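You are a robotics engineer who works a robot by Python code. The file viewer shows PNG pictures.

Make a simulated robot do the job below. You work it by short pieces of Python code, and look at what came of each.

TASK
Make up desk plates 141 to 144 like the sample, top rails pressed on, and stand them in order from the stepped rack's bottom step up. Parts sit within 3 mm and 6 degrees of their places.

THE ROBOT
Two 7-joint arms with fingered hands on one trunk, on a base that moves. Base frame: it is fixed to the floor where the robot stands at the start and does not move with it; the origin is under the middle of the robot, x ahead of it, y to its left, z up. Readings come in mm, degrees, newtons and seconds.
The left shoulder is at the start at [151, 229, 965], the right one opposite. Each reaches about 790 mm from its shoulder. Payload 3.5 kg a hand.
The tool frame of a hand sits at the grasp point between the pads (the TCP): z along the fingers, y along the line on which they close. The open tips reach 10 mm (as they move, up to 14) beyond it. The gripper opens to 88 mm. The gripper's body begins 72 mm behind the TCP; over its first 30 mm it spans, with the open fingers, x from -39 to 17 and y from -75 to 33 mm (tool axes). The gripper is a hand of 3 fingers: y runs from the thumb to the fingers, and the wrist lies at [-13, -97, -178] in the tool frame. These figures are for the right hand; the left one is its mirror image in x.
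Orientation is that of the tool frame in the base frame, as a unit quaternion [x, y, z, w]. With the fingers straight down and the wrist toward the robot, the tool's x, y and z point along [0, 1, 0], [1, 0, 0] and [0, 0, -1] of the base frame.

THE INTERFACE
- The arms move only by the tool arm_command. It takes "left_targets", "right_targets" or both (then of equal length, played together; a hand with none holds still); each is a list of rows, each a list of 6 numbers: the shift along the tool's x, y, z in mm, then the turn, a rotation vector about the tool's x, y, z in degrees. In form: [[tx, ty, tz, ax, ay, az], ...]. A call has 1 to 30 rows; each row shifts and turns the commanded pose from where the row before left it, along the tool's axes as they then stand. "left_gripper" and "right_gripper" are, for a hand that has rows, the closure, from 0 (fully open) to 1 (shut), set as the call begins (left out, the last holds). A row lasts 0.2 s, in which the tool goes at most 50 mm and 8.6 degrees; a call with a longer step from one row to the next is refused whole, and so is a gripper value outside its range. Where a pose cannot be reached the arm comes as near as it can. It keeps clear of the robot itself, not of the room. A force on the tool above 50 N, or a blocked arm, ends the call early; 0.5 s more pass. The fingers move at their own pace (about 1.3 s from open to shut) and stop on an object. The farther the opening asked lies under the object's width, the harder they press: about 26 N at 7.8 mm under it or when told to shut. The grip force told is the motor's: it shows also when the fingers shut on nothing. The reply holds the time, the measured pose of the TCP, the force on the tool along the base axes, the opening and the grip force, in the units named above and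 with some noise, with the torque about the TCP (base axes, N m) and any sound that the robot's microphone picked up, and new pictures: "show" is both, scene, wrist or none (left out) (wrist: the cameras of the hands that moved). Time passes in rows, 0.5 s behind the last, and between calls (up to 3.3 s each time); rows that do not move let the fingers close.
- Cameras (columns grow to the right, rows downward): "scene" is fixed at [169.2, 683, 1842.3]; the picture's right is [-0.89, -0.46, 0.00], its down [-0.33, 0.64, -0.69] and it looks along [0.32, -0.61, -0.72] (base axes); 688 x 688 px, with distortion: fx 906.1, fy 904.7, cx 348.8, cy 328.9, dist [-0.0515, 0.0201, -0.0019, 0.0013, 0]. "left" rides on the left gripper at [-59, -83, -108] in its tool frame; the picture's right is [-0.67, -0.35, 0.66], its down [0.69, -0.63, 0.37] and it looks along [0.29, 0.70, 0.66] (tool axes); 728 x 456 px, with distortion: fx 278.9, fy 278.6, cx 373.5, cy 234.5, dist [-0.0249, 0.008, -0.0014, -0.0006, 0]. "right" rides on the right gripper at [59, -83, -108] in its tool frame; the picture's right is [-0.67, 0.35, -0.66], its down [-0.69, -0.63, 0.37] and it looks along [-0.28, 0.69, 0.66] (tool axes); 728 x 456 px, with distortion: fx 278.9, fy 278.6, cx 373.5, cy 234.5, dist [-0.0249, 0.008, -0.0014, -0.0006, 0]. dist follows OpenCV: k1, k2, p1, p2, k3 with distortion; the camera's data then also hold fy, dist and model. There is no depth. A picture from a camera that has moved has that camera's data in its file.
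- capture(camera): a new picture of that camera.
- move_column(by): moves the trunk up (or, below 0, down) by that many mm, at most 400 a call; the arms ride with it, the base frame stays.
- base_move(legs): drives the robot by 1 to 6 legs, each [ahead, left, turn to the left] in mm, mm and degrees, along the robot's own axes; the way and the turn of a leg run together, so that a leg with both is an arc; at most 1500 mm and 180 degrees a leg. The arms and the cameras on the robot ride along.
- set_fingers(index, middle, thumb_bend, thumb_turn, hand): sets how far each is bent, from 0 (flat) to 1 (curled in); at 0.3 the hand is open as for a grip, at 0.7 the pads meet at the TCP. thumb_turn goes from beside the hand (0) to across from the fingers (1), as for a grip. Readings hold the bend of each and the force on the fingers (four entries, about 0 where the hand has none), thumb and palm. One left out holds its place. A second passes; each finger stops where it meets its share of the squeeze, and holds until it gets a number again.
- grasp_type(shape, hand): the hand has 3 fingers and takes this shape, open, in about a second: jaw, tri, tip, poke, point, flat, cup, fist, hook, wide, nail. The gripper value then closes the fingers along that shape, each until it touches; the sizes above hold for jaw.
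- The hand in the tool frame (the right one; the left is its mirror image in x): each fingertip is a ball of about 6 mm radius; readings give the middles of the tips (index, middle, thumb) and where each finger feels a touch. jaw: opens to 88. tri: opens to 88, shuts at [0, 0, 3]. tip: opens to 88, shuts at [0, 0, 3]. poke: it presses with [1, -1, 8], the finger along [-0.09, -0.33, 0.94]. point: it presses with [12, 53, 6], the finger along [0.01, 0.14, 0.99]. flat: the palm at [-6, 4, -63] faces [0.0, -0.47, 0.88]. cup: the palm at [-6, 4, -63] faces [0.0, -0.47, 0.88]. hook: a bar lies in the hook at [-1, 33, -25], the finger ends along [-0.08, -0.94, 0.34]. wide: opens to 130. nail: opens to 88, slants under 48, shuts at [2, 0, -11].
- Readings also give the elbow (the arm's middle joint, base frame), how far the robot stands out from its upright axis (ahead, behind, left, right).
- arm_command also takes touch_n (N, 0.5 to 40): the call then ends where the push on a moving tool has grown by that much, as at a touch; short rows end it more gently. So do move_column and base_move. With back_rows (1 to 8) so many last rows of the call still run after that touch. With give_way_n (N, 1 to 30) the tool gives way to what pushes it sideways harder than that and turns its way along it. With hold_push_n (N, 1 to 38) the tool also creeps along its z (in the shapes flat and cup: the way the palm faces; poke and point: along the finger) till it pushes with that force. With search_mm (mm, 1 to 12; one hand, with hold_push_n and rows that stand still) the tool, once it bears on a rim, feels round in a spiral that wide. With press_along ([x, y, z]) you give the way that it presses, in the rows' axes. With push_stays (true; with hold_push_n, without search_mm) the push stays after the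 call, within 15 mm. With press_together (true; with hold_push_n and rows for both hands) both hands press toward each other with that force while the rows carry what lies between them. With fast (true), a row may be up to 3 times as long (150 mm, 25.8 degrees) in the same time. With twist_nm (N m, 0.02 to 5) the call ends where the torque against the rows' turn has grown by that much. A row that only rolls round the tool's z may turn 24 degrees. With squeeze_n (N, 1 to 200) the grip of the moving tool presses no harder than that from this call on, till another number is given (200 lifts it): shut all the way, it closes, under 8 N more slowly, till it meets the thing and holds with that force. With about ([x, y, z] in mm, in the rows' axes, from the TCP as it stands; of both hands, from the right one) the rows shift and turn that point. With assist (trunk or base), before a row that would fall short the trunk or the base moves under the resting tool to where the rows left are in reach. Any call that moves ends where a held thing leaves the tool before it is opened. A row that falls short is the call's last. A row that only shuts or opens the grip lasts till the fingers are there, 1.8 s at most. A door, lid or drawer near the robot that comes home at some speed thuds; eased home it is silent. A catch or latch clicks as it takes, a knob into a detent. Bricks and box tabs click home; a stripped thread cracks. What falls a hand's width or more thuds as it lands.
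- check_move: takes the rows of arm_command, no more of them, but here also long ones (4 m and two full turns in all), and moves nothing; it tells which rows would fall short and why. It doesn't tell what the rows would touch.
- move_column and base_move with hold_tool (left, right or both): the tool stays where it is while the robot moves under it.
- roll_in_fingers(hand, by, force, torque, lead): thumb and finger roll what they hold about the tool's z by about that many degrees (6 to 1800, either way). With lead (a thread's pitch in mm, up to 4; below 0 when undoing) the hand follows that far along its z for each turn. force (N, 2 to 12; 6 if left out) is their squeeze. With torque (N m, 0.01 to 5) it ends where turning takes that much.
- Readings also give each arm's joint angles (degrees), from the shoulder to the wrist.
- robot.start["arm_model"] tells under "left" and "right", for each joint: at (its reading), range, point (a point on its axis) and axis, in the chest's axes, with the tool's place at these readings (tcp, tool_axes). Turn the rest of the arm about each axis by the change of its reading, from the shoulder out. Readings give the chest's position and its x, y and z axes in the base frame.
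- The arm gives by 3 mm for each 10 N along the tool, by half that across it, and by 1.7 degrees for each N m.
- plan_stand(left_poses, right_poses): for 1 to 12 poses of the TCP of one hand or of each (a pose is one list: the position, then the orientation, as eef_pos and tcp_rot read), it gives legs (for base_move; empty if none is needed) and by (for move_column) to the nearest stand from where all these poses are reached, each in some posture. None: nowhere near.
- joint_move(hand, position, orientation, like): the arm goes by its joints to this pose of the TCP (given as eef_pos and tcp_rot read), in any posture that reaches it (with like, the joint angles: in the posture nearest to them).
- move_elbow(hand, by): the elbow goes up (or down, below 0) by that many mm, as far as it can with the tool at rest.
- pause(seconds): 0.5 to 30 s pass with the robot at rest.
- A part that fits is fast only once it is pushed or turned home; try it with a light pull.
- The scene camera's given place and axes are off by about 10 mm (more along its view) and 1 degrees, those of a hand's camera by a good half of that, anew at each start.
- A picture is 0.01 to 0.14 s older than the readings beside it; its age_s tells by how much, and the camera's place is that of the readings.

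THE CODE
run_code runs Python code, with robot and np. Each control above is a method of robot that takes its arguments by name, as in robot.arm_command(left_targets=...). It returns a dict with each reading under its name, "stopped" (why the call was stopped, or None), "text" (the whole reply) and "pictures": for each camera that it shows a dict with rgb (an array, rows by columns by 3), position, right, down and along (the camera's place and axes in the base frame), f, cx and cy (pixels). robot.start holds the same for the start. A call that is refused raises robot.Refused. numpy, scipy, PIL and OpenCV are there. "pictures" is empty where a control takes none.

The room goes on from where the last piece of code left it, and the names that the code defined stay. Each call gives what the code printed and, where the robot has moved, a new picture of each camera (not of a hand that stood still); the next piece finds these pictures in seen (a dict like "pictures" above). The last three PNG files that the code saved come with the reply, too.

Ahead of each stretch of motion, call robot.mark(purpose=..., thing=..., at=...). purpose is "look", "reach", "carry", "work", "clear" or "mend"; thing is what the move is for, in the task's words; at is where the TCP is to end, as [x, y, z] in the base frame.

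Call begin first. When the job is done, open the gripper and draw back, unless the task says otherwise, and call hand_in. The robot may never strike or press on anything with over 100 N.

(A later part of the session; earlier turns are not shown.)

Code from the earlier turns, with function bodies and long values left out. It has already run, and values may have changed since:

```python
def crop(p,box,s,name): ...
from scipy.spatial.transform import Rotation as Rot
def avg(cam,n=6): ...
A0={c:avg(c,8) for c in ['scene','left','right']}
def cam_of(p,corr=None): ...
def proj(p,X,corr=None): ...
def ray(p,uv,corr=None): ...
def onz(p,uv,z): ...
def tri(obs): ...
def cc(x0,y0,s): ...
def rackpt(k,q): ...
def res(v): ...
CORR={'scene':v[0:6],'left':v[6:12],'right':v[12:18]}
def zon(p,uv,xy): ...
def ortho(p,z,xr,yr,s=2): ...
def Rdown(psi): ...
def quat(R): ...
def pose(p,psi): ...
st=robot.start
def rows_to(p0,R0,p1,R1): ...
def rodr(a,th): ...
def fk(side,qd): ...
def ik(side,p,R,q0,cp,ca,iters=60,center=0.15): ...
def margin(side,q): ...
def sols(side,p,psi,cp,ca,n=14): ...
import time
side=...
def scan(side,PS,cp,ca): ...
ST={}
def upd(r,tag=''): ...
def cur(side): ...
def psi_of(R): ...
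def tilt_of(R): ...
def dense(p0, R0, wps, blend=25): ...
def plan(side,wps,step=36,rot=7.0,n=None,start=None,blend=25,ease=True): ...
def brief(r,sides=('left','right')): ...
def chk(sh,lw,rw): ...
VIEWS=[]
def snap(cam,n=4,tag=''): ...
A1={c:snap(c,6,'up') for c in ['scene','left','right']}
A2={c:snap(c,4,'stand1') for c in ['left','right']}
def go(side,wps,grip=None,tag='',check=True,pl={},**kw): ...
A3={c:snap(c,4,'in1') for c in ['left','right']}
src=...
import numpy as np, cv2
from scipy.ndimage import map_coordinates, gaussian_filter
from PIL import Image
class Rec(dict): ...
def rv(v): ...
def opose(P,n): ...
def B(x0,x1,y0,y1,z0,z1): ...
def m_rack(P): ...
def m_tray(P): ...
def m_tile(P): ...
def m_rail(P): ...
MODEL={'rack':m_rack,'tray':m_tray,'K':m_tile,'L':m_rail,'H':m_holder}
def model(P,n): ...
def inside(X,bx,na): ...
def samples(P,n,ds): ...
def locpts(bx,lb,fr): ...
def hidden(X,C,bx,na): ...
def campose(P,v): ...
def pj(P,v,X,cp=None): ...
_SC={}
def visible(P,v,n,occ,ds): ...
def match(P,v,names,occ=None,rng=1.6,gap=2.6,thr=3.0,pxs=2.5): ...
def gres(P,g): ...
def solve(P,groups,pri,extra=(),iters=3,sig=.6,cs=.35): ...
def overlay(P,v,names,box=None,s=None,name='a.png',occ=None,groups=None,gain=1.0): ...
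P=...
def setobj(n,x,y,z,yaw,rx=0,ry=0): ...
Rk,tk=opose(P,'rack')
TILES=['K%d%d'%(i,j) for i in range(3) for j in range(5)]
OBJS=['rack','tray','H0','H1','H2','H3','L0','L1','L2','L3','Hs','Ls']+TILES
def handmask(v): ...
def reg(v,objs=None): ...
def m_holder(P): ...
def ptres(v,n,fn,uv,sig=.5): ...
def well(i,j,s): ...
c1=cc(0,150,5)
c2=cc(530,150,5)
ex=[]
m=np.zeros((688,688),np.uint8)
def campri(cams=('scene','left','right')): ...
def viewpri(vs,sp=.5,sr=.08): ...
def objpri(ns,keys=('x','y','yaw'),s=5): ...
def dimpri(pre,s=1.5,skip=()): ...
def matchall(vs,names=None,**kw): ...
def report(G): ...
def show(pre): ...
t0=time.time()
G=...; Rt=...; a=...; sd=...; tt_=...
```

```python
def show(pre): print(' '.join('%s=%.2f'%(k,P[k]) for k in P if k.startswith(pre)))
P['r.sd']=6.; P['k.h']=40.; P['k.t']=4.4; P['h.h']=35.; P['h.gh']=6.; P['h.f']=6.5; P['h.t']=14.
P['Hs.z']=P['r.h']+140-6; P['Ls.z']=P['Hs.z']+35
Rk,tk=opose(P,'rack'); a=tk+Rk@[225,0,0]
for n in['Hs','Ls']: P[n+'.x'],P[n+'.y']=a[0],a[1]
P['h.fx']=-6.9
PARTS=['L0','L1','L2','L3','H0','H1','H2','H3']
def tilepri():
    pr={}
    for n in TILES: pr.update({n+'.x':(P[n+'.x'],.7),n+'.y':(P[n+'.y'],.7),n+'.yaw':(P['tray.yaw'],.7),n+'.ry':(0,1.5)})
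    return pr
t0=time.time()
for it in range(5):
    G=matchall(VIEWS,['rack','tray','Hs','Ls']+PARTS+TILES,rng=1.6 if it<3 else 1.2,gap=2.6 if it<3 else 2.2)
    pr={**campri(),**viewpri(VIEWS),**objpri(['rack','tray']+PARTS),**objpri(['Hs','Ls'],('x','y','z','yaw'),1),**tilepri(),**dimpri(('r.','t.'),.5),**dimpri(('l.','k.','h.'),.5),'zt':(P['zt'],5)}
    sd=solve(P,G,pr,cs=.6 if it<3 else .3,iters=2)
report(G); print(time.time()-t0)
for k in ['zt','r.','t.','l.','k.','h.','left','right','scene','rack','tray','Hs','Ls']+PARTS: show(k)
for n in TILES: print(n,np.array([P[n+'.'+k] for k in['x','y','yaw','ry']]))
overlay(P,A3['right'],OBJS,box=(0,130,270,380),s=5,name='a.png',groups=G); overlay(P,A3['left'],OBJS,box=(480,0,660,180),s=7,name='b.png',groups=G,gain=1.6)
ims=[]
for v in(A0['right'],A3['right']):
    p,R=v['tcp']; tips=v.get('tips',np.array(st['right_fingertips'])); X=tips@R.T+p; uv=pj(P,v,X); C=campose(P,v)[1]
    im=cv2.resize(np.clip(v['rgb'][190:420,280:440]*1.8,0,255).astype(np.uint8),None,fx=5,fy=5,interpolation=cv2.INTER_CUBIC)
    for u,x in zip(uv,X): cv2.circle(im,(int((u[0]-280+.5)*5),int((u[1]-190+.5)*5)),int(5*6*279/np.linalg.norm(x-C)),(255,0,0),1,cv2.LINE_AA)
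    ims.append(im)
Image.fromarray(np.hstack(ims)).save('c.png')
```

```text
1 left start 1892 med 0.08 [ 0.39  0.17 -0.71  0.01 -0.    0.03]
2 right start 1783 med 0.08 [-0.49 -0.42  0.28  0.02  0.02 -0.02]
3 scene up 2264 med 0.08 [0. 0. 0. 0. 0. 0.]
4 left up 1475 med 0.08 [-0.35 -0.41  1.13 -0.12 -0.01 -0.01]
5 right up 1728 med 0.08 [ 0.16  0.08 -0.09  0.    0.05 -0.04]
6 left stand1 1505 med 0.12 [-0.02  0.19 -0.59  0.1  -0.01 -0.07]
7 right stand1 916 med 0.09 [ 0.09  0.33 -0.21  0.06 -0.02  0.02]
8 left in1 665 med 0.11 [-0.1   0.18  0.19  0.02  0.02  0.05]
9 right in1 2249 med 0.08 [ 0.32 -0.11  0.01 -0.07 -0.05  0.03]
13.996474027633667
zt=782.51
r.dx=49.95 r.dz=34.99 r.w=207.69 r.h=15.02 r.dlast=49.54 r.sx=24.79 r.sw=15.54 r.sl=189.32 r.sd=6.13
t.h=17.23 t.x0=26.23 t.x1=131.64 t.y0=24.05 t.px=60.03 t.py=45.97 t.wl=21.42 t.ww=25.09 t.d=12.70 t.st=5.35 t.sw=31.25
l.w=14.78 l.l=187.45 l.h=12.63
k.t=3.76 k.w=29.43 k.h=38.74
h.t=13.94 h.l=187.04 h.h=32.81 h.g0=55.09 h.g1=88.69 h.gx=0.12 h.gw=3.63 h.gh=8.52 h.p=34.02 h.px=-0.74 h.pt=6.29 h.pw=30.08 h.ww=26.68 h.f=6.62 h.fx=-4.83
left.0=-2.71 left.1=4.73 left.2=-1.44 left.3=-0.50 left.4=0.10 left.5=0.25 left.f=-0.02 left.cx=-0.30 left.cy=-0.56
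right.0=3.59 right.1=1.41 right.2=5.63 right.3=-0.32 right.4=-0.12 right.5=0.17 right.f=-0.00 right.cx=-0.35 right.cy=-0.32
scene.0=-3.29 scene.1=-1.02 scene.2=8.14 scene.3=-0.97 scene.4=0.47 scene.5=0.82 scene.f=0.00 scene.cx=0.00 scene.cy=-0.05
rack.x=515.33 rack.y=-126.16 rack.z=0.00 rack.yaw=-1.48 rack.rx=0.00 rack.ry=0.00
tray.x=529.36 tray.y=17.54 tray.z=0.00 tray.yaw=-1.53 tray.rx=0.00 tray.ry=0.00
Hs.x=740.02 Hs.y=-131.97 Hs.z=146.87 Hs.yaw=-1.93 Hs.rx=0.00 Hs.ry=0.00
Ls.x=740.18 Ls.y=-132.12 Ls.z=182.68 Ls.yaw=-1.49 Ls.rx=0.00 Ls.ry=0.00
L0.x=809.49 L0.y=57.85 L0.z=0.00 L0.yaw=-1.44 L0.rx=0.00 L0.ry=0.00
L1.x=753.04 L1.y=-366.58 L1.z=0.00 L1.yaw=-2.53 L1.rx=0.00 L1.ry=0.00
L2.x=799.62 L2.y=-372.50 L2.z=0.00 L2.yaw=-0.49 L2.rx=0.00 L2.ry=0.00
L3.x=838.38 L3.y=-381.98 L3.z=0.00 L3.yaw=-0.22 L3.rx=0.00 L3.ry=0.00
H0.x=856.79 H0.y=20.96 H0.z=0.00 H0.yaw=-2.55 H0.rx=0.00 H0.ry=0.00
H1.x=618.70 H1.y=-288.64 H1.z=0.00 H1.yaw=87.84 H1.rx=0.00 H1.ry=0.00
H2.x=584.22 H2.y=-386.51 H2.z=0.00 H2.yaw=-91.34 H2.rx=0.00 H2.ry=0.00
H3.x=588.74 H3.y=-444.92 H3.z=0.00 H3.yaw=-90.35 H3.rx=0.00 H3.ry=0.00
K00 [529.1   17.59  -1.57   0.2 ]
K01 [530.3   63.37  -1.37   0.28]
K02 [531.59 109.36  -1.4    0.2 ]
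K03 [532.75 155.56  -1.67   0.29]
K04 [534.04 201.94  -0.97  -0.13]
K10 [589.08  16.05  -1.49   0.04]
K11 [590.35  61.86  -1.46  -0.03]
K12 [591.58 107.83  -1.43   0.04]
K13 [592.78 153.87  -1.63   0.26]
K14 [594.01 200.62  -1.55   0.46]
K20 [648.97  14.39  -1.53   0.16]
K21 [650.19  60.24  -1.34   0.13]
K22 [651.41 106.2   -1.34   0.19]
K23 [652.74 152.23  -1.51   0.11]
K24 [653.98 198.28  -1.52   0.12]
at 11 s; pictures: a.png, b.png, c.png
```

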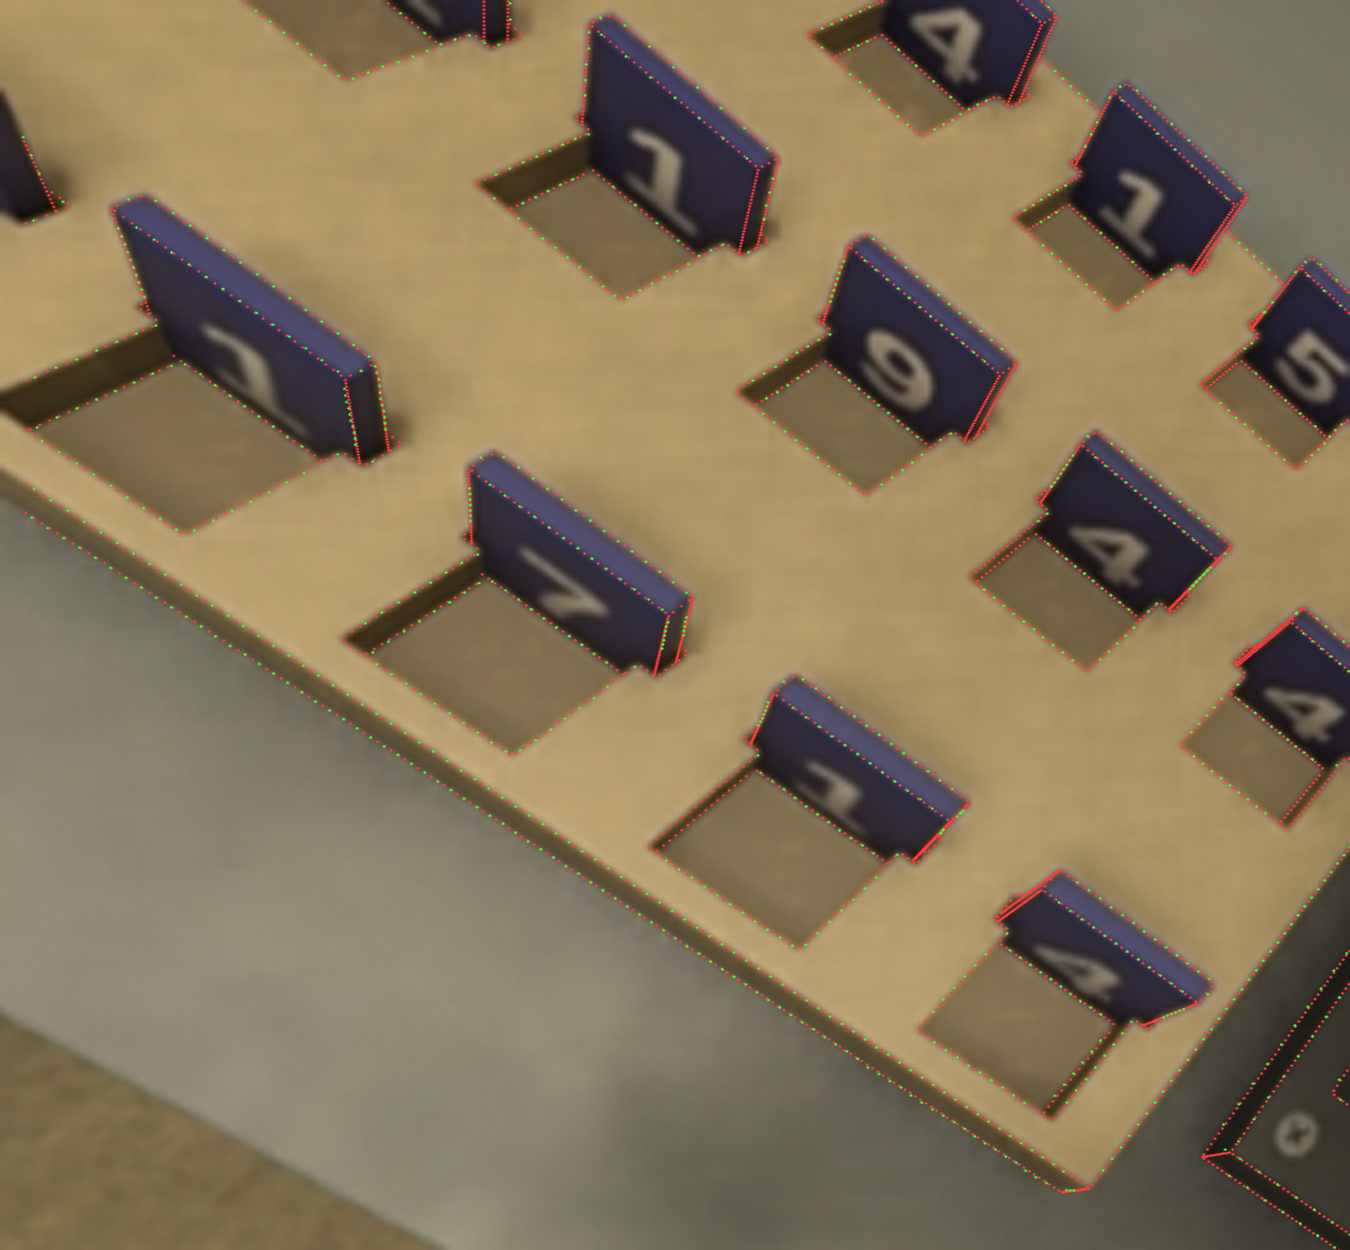

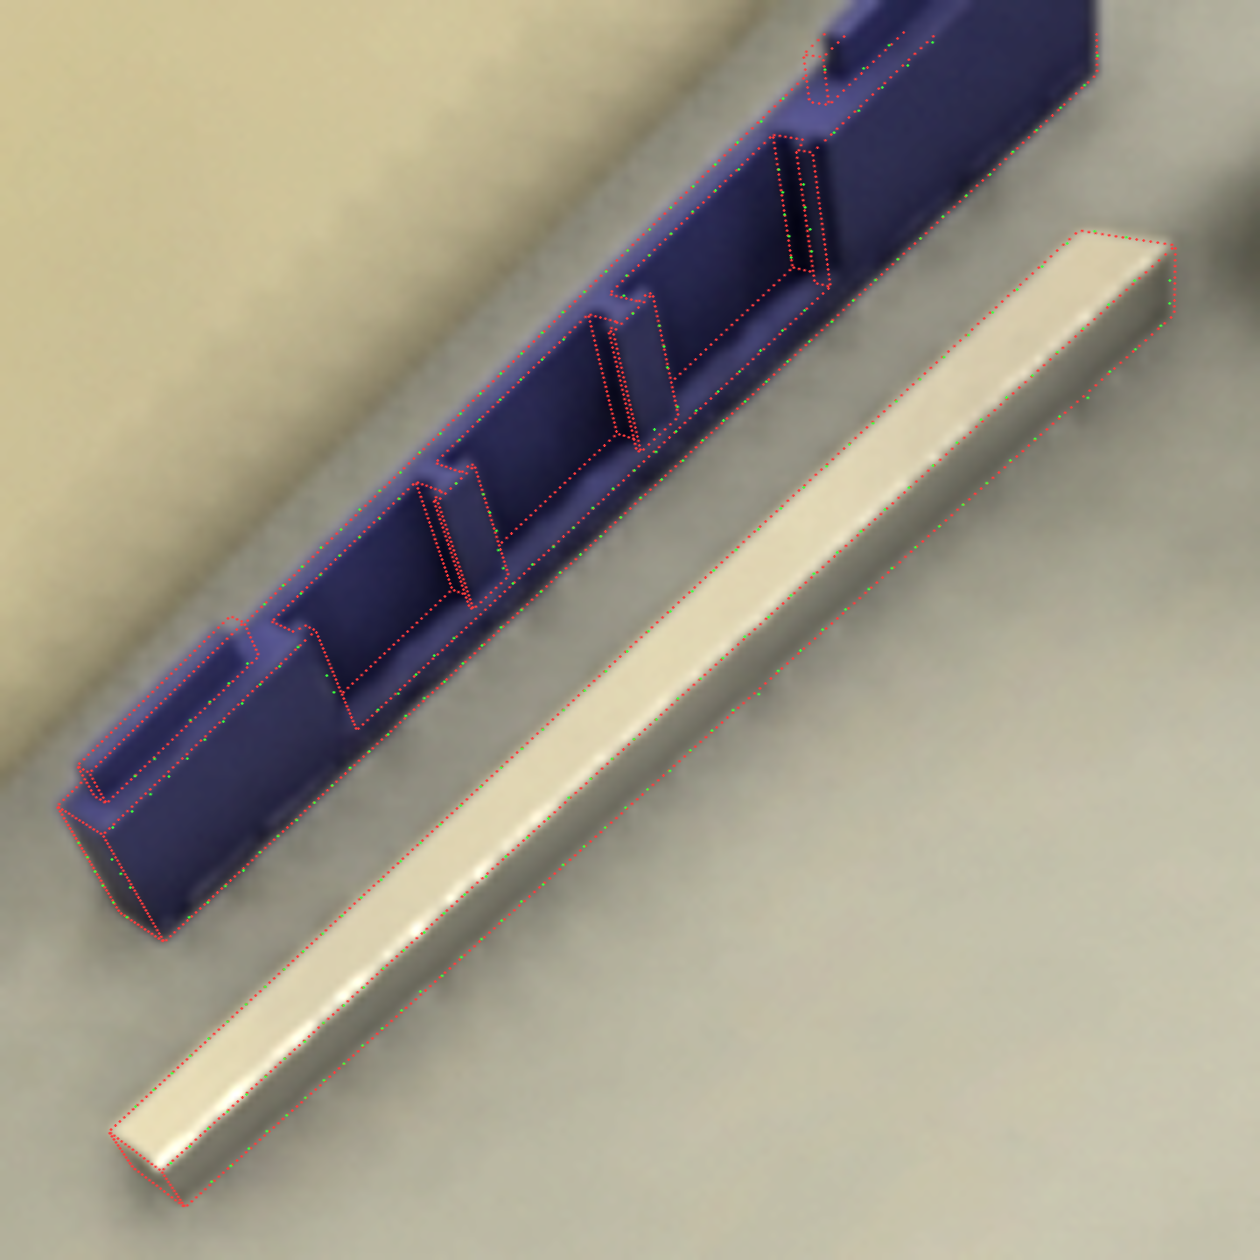

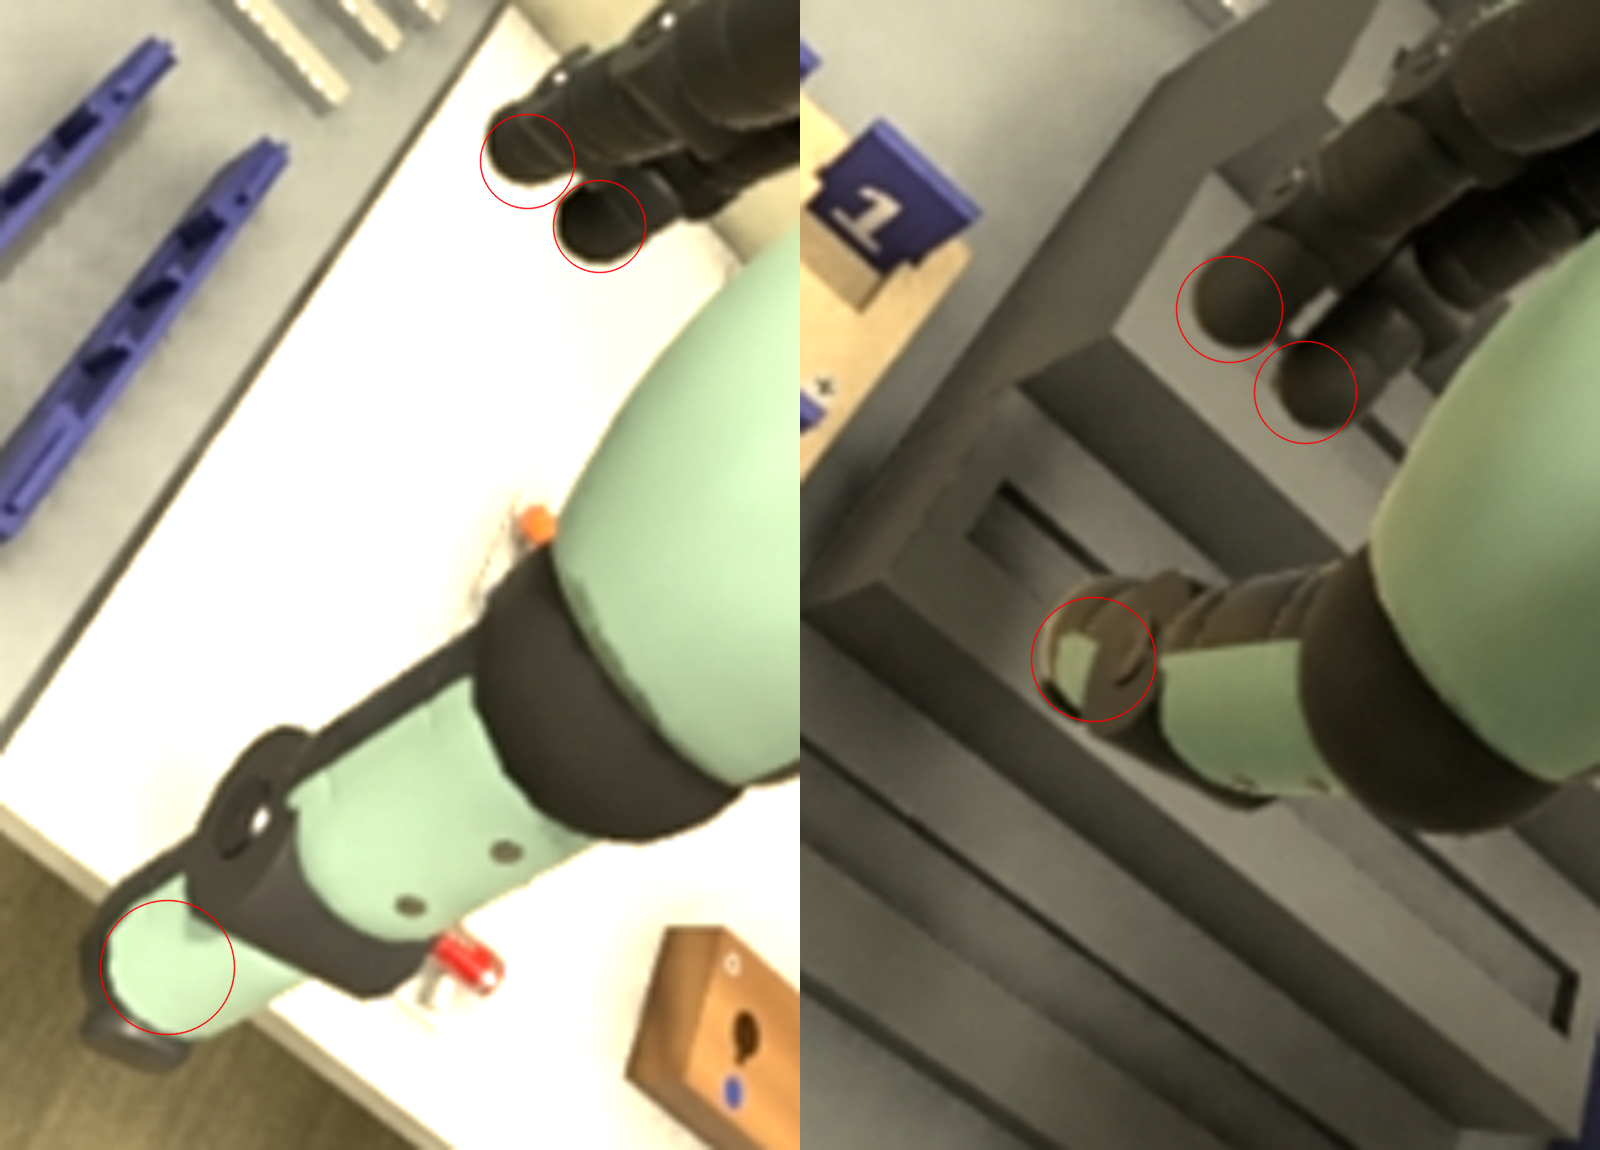

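```python
MT={'right':np.array([59,-83.3,-107.5]),'left':np.array([-59,-83.3,-107.5])}
MR={'right':rv([-41.6,46.85,130.83]),'left':rv([-41.6,-46.85,-130.83])}
def reg(v,objs=None):
    v['id']=[i for i,w in enumerate(VIEWS) if w is v][0]; Rc,tc=cam_of(v); c=v['cam']
    if c!='scene':
        p,R=v['tcp']; R2=Rc@MR[c].T; Rm=Rot.from_matrix(np.array([R,R2])).mean().as_matrix(); pm=(p+tc-Rm@MT[c])/2
        Rc=Rm@MR[c]; tc=pm+Rm@MT[c]
    v['R0'],v['t0']=Rc,tc
    for i in range(6): P['v%d.%d'%(v['id'],i)]=0.
    v['objs']=list(objs if objs is not None else OBJS)
    v['mask']=handmask(v) if c!='scene' else v.get('mask')
def tool(v,Q=None):
    Q=P if Q is None else Q
    R,t=campose(Q,v); c=v['cam']; R=R@rv([Q[c+'.%d'%i] for i in range(3,6)]).T; t=t-R@np.array([Q[c+'.%d'%i] for i in range(3)])
    Rt=R@MR[c].T; return t-Rt@MT[c],Rt
for v in VIEWS:
    if v['cam']!='scene':
        Ro,to=campose(P,v); reg(v,v['objs']); Rn,tn=campose(P,v)
        for i,a in enumerate(np.r_[to-tn,Rot.from_matrix(Ro@Rn.T).as_rotvec(degrees=True)]): P['v%d.%d'%(v['id'],i)]=a
def locate(v,names=None,rngs=(3,2,1.2,1.2),free=(),verbose=True,extra_pri={}):
    for rg in rngs:
        G=matchall([v],names,rng=rg,gap=max(2.2,rg+.8))
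        pr={**viewpri([v],.8,.15),**objpri(free,s=3),**extra_pri}
        sd=solve(P,G,pr,cs=max(.3,rg/3),iters=2)
    if verbose:
        report(G); p,R=tool(v); print(' tool',p,'psi %.2f'%psi_of(R),tilt_of(R))
    return G
def tile_grasp(n,dz=0):
    R,t=opose(P,n); psi=P['tray.yaw']; Rt=Rdown(psi)
    return t+R@[0,0,P['k.h']-6]-Rt@[-1 if side=='right' else 1,-.5,3]+[0,0,dz],psi
side='right'
g,psi=tile_grasp('K01'); print(g)
robot.mark(purpose='reach',thing='digit tile 1 for desk plate 141',at=[float(a) for a in g])
r=go(side,[(g+[0,0,65],psi,30),(g+[0,0,25],psi)],pl=dict(start=tool(A3['right']),step=28))
v=snap('right',4,'pre K01'); reg(v); G=locate(v)
overlay(P,v,OBJS,box=(150,130,520,456),s=4,groups=G);
```

```text
[530.99  64.35 823.25]
t 13.0 stopped: None
right [530.4  65.3 848.6] psi -1.46 tilt [-0.08 -0.08] F [0.9, 0.8, -0.7] gap 29.8 grip 0.1 elbow [503.1, -209.1, 1121.5] q [ 120.    2.  -89.   92.   99. -106.  154.]
  >> right joints allow a turn about the tool's z of [0.0, -170.0]
10 right pre K01 2229 med 0.10 [ 0.28 -0.11  0.15 -0.06  0.01  0.06]
 tool [530.49  64.34 848.42] psi -1.36 [-0.17 -0.01]
at 13 s; pictures: scene, right, a.png
```

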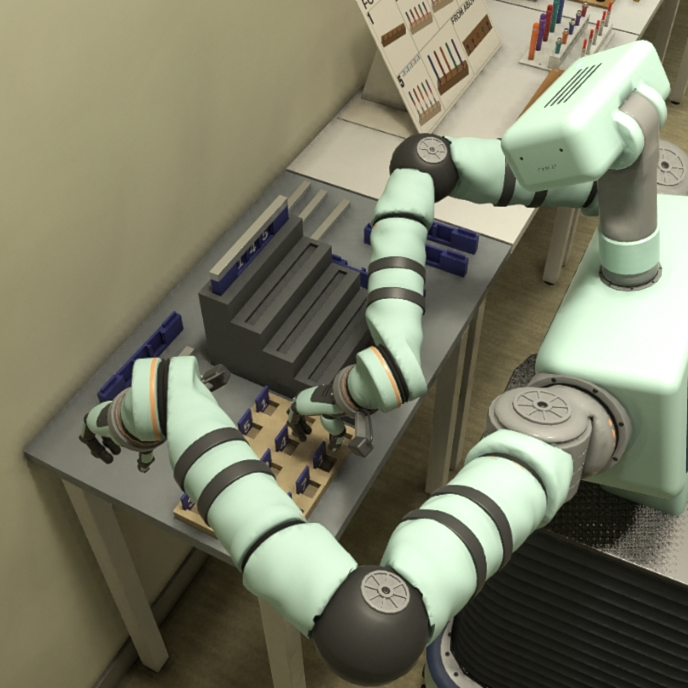

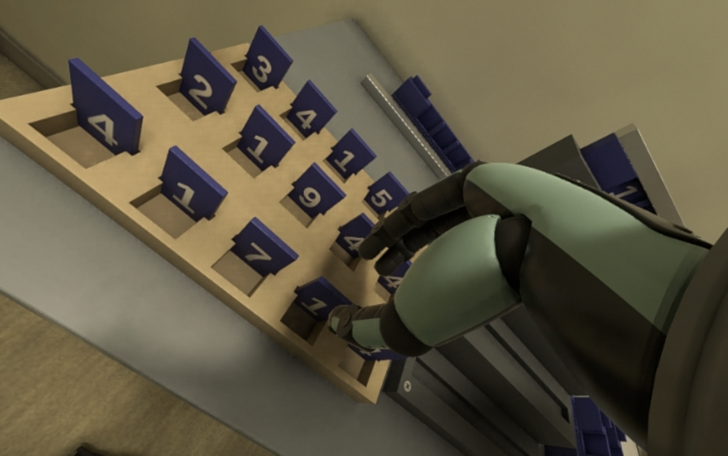

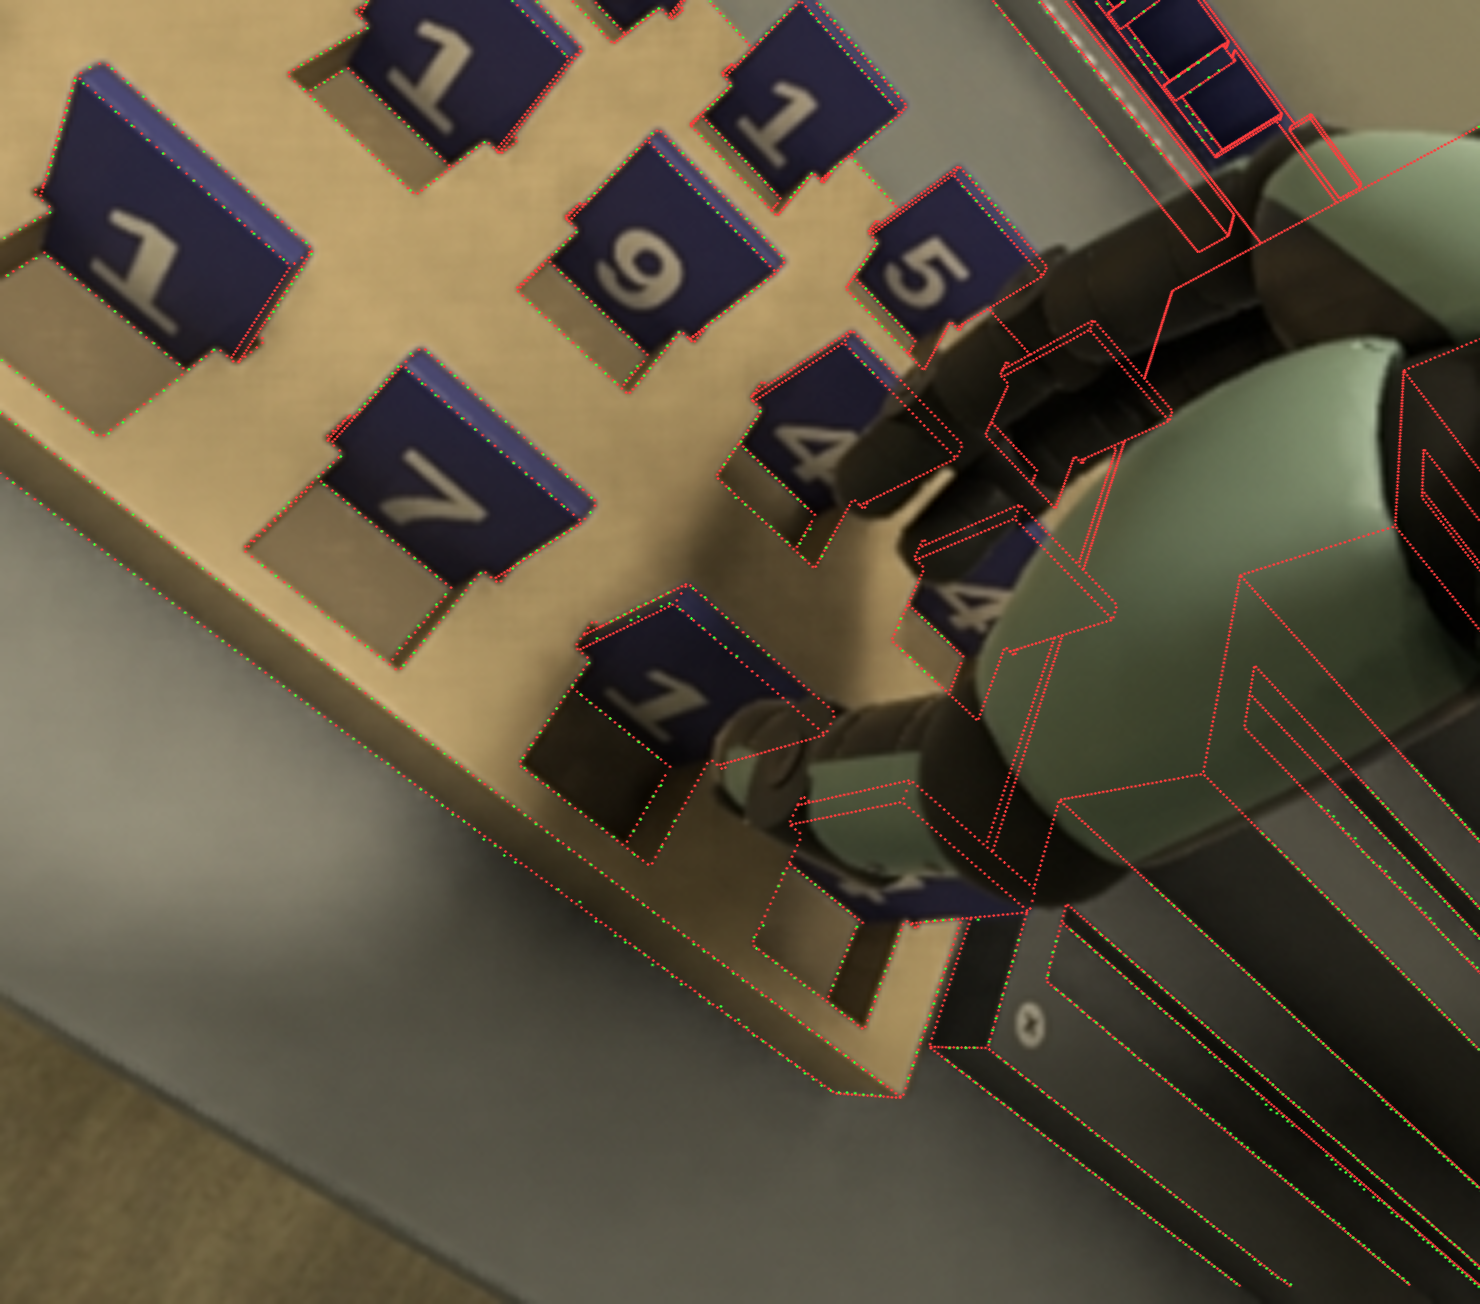

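```python
vs=snap('scene',4,'pre K01'); reg(vs,[])
def tipsview(vc,vh,name,s=14,half=30,gain=1.6):
    p,R=tool(vh); X=vh['tips']@R.T+p; uv=pj(P,vc,X); C=campose(P,vc)[1]; x0,y0=(uv.mean(0)-half).astype(int)
    im=cv2.resize(np.clip(vc['rgb'][y0:y0+2*half,x0:x0+2*half]*gain,0,255).astype(np.uint8),None,fx=s,fy=s,interpolation=cv2.INTER_CUBIC)
    for u,x in zip(uv,X): cv2.circle(im,(int((u[0]-x0+.5)*s),int((u[1]-y0+.5)*s)),int(s*6*vc['f']/np.linalg.norm(x-C)),(255,0,0),1,cv2.LINE_AA)
    Image.fromarray(im).save(name)
tipsview(vs,v,'a.png')
r=go(side,[(g,psi)],pl=dict(start=tool(v),step=10))
r=upd(robot.arm_command(right_targets=[[0]*6],right_gripper=1,squeeze_n=12)); brief(r,['right']); print(r['right_fingertips'],r['right_finger forces']); print(r['text'][-600:])
v=snap('right',4,'grip K01'); reg(v,[o for o in OBJS if o!='K01']); G=locate(v)
overlay(P,v,['K01','tray'],box=(280,220,420,360),s=9,name='b.png',gain=2);
```

```text
t 14.4 stopped: None
right [532.3  63.8 824.5] psi -1.94 tilt [ 0.08 -0.24] F [-0.7, -0.6, 0.8] gap 29.8 grip 0.0 elbow [503.4, -209.5, 1104.2] q [ 117.    0.  -92.   91.   96. -105.  155.]
  >> right joints allow a turn about the tool's z of [0.0, -170.0]
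t 16.3 stopped: None
right [532.1  63.8 824.6] psi -1.78 tilt [ 0.08 -0.24] F [-1.0, -0.2, 0.4] gap 0.9 grip 11.7 elbow [503.4, -209.5, 1104.2] q [ 117.    0.  -92.   91.   96. -105.  155.]
  >> left_mean force [0.19, 0.02, 0.15]
  >> right_mean force [-0.02, 0.06, 0.0]
  >> right_touch [[5.6, -1.0, 1.7], [-9.6, 0.7, 3.4], [0.2, -3.5, 1.9]]
  >> right joints allow a turn about the tool's z of [0.0, -170.0]
[[4.4, 3.9, 2.7], [-10.0, 3.4, 3.5], [0.2, -8.3, 2.7]] [4.9, 4.6, 0.0, 0.0, 9.6, 0.1]
[4.9, 4.6, 0.0, 0.0, 9.6, 0.1]
right_fingertips: [[4.4, 3.9, 2.7], [-10.0, 3.4, 3.5], [0.2, -8.3, 2.7]]
right_touch: [[5.6, -1.0, 1.7], [-9.6, 0.7, 3.4], [0.2, -3.5, 1.9]]
right_joint angles: [117.4, 0.4, -91.6, 90.7, 96.1, -104.9, 154.7]
right_elbow: [503.4, -209.5, 1104.2]
right joints allow a turn about the tool's z of: [0.0, -170.0]
trunk travel left (down, up): [-149.0, 305.0]
robot x, y, heading: [132.6, -123.0, -0.0]
stands out: [575.0, 234.0, 593.0, 311.0]
chest position: [183.0, -119.0, 1063.9]
chest axes: [[0.9687, -0.0005, -0.2482], [-0.0001, 1.0, -0.0023], [0.2482, 0.0023, 0.9687]]
12 right grip K01 1985 med 0.13 [-0.5   0.23 -0.77 -0.08 -0.02  0.01]
 tool [531.8   63.2  823.64] psi -1.82 [-0.06 -0.26]
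at 16 s; pictures: scene, right, a.png, b.png
```

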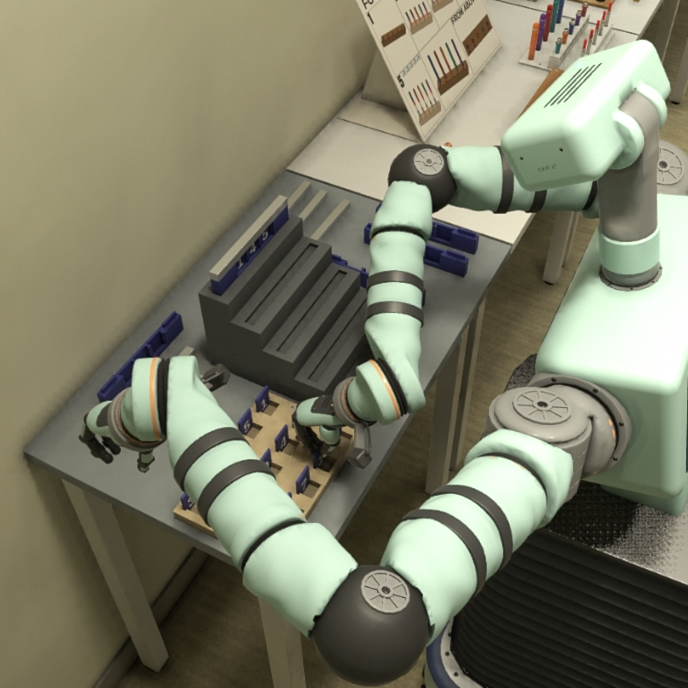

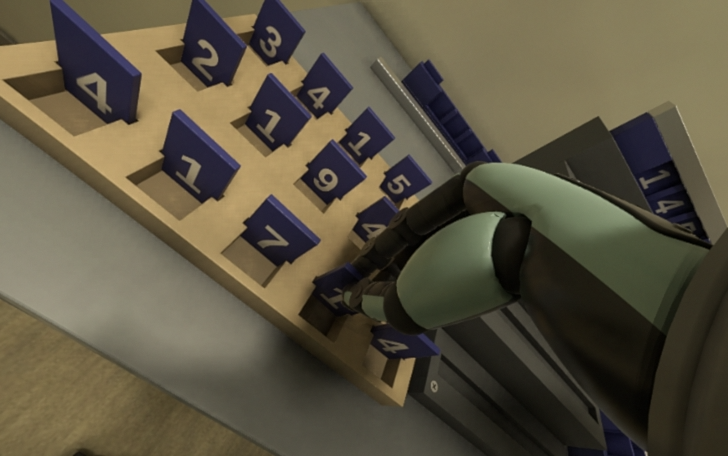

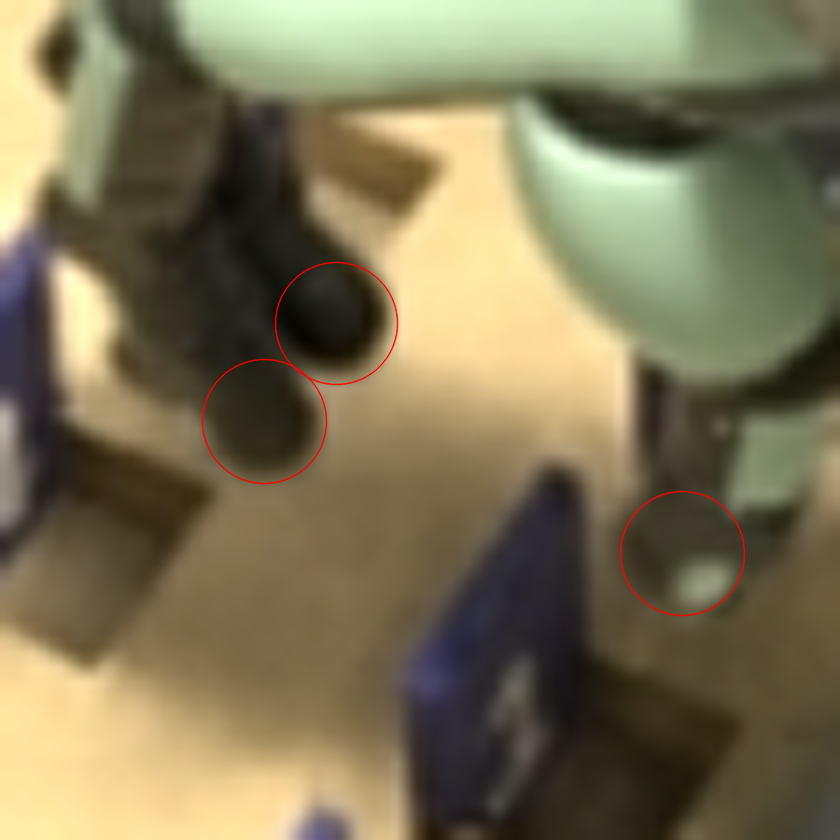

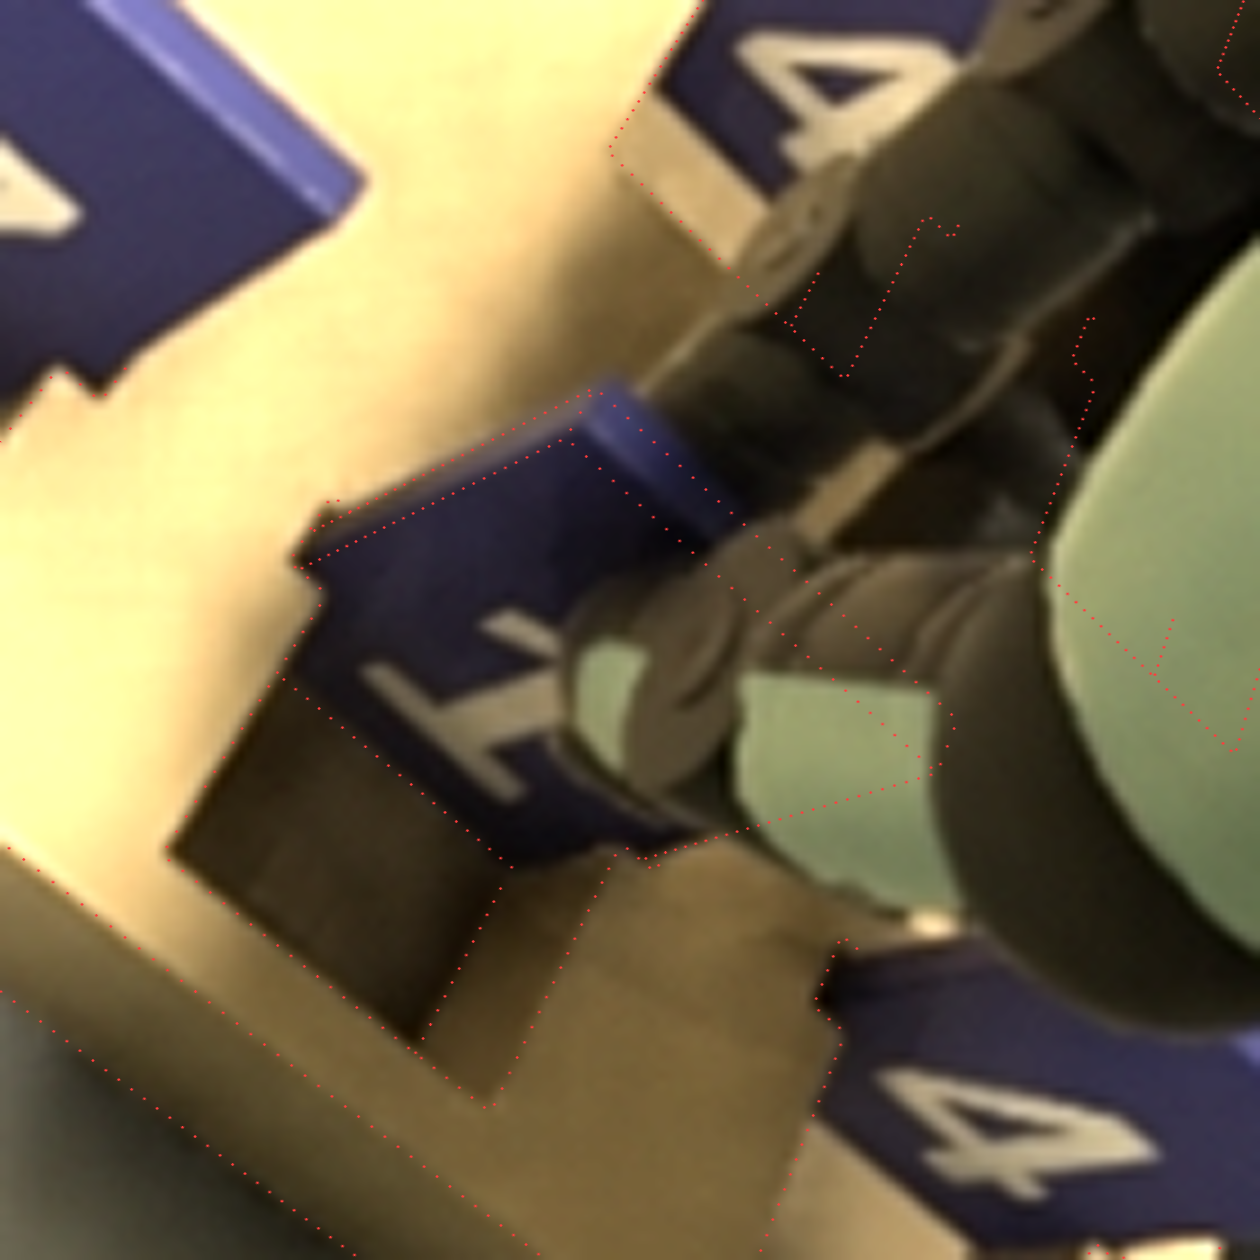

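```python
def setpose(n,R,t):
    yaw=np.degrees(np.arctan2(R[1,0]-R[0,1],R[0,0]+R[1,1])); w=Rot.from_matrix(rv([0,0,-yaw])@R).as_rotvec(degrees=True)
    setobj(n,t[0],t[1],t[2]-P['zt'],yaw,w[0],w[1])
def inhand(v,n):
    p,R=tool(v); Ro,to=opose(P,n); return R.T@Ro,R.T@(to-p)
def carry_to(v,n,ih):
    p,R=tool(v); setpose(n,R@ih[0],p+R@ih[1])
def pv(n): return np.array([P[n+'.'+k] for k in['x','y','z','yaw','rx','ry']])
def handmask(v):
    m=np.zeros((456,728),np.uint8); mir=(lambda u:(747-u[0],u[1])) if v['cam']=='left' else (lambda u:u)
    poly=[(728,225),(690,228),(600,190),(540,166),(478,155),(455,170),(455,212),(425,236),(398,268),(388,295),(378,310),(384,330),(402,342),(425,360),(440,347),(522,311),(560,370),(600,456),(747,456),(747,225)]
    cv2.fillPoly(m,[np.array([mir(u) for u in poly],np.int32)],1)
    p,R=tool(v); tips=v.get('tips',np.array(st[v['cam']+'_fingertips'])); uv=pj(P,v,tips@R.T+p)
    I=lambda u:(int(round(u[0])),int(round(u[1]))); f=np.clip((-tips[2,1]-8)/14,0,3); sg=-1 if v['cam']=='left' else 1
    cv2.circle(m,I(uv[2]),15,1,-1); cv2.line(m,I(mir((402,308+24*min(f,1)))),I(uv[2]+[sg*16,3]),1,int(38+10*min(f,1)))
    cv2.line(m,I(mir((402,308+24*min(f,1)))),I(mir((410,306+24*min(f,1)))),1,58)
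    for k in(0,1):
        mid=(np.array(mir((465,185)))+uv[k])/2+[-sg*6,-10]; e=uv[k]+([sg*13,-12] if f<.9 else [0,0])
        cv2.line(m,I(mir((465,185))),I(mid),1,46); cv2.line(m,I(mid),I(e),1,30)
    return m>0
v['mask']=handmask(v); v['objs']=list(OBJS)
k0=pv('K01').copy()
for rg in(3,2,1.2,1.2):
    G=match(P,v,['K01'],rng=rg,gap=max(2.2,rg+.8),thr=2)
    sd=solve(P,G,{'K01.x':(k0[0],.5),'K01.y':(k0[1],.5),'K01.z':(5,.7),'K01.yaw':(k0[3],1.5),'K01.rx':(0,1),'K01.ry':(0,3)},cs=.5,sig=.4)
print(k0,pv('K01'),sd); IH=inhand(v,'K01'); print(IH[1],Rot.from_matrix(Rdown(0)@IH[0]).as_rotvec(degrees=True))
vgrip=v
def pocket(h,j,dz=0):
    R,t=opose(P,h); return t+R@[P['h.px'],j*P['h.p'],P['h.h']+dz],R
pk,Rh=pocket('H1',1,22); Rt=Rdown(P['H1.yaw']); tgt=pk-Rt@IH[1]; print(tgt)
p0,R0=tool(v)
robot.mark(purpose='carry',thing='digit tile 1 into the first pocket of desk plate 141',at=[float(a) for a in tgt-[0,0,42]])
r=go(side,[(p0+[0,0,22],R0,4),(p0+[3,-10,72],R0,30),((545,-150,905),45,80),(tgt+[0,0,32],Rt,25),(tgt,Rt)],pl=dict(start=(p0,R0),step=30))
print(r['right_fingertips'])
for w in VIEWS:
    if w['clock' if 'clock' in w else 'age_s']<=ST['clock'] and 'K01' in w.get('objs',[]): pass
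v=snap('right',4,'hover H1'); reg(v,[o for o in OBJS if o!='K01']); G=locate(v)
setobj('Ka',0,0,0,0); carry_to(v,'Ka',IH); P.update({'K01.'+k:a for k,a in zip(['x','y','z','yaw','rx','ry'],k0)}); vgrip['objs'].remove('K01')
overlay(P,v,v['objs']+['Ka'],box=(200,120,520,456),s=4,groups=G,gain=1.5);
```

```text
[530.3   63.37   5.    -1.37   0.     0.28] [530.48  63.37   5.2   -2.79   0.25   1.2 ] {'K01.x': np.float64(0.28843517736322877), 'K01.y': np.float64(0.2423554979140357), 'K01.z': np.float64(0.5066580337706112), 'K01.yaw': np.float64(0.7322904131312337), 'K01.rx': np.float64(0.37552670746397443), 'K01.ry': np.float64(0.4291606726535147)}
[ 0.16 -1.49 35.92] [ 0.31  1.45 -0.97]
[ 584.89 -286.61  873.25]
t 20.3 stopped: None
right [ 583.7 -285.8  871.7] psi 87.82 tilt [0.35 0.11] F [-0.3, 0.9, -1.3] gap 0.9 grip 11.8 elbow [407.2, -607.9, 1068.9] q [ 74.  78. -59. 118. 129. -65. -21.]
  >> right_touch [[6.4, -0.4, 2.9], [-8.8, -0.5, 2.7], [-0.3, -4.9, 1.7]]
  >> right joints allow a turn about the tool's z of [120.0, -60.0]
[[6.0, 3.8, 3.4], [-8.1, 2.3, 2.6], [0.2, -8.3, 2.7]]
13 right hover H1 1789 med 0.14 [ 1.71 -0.65 -0.39  0.09 -0.04 -0.02]
 tool [ 585.73 -286.6   871.35] psi 87.82 [0.51 0.1 ]
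at 20 s; pictures: scene, right, a.png
```

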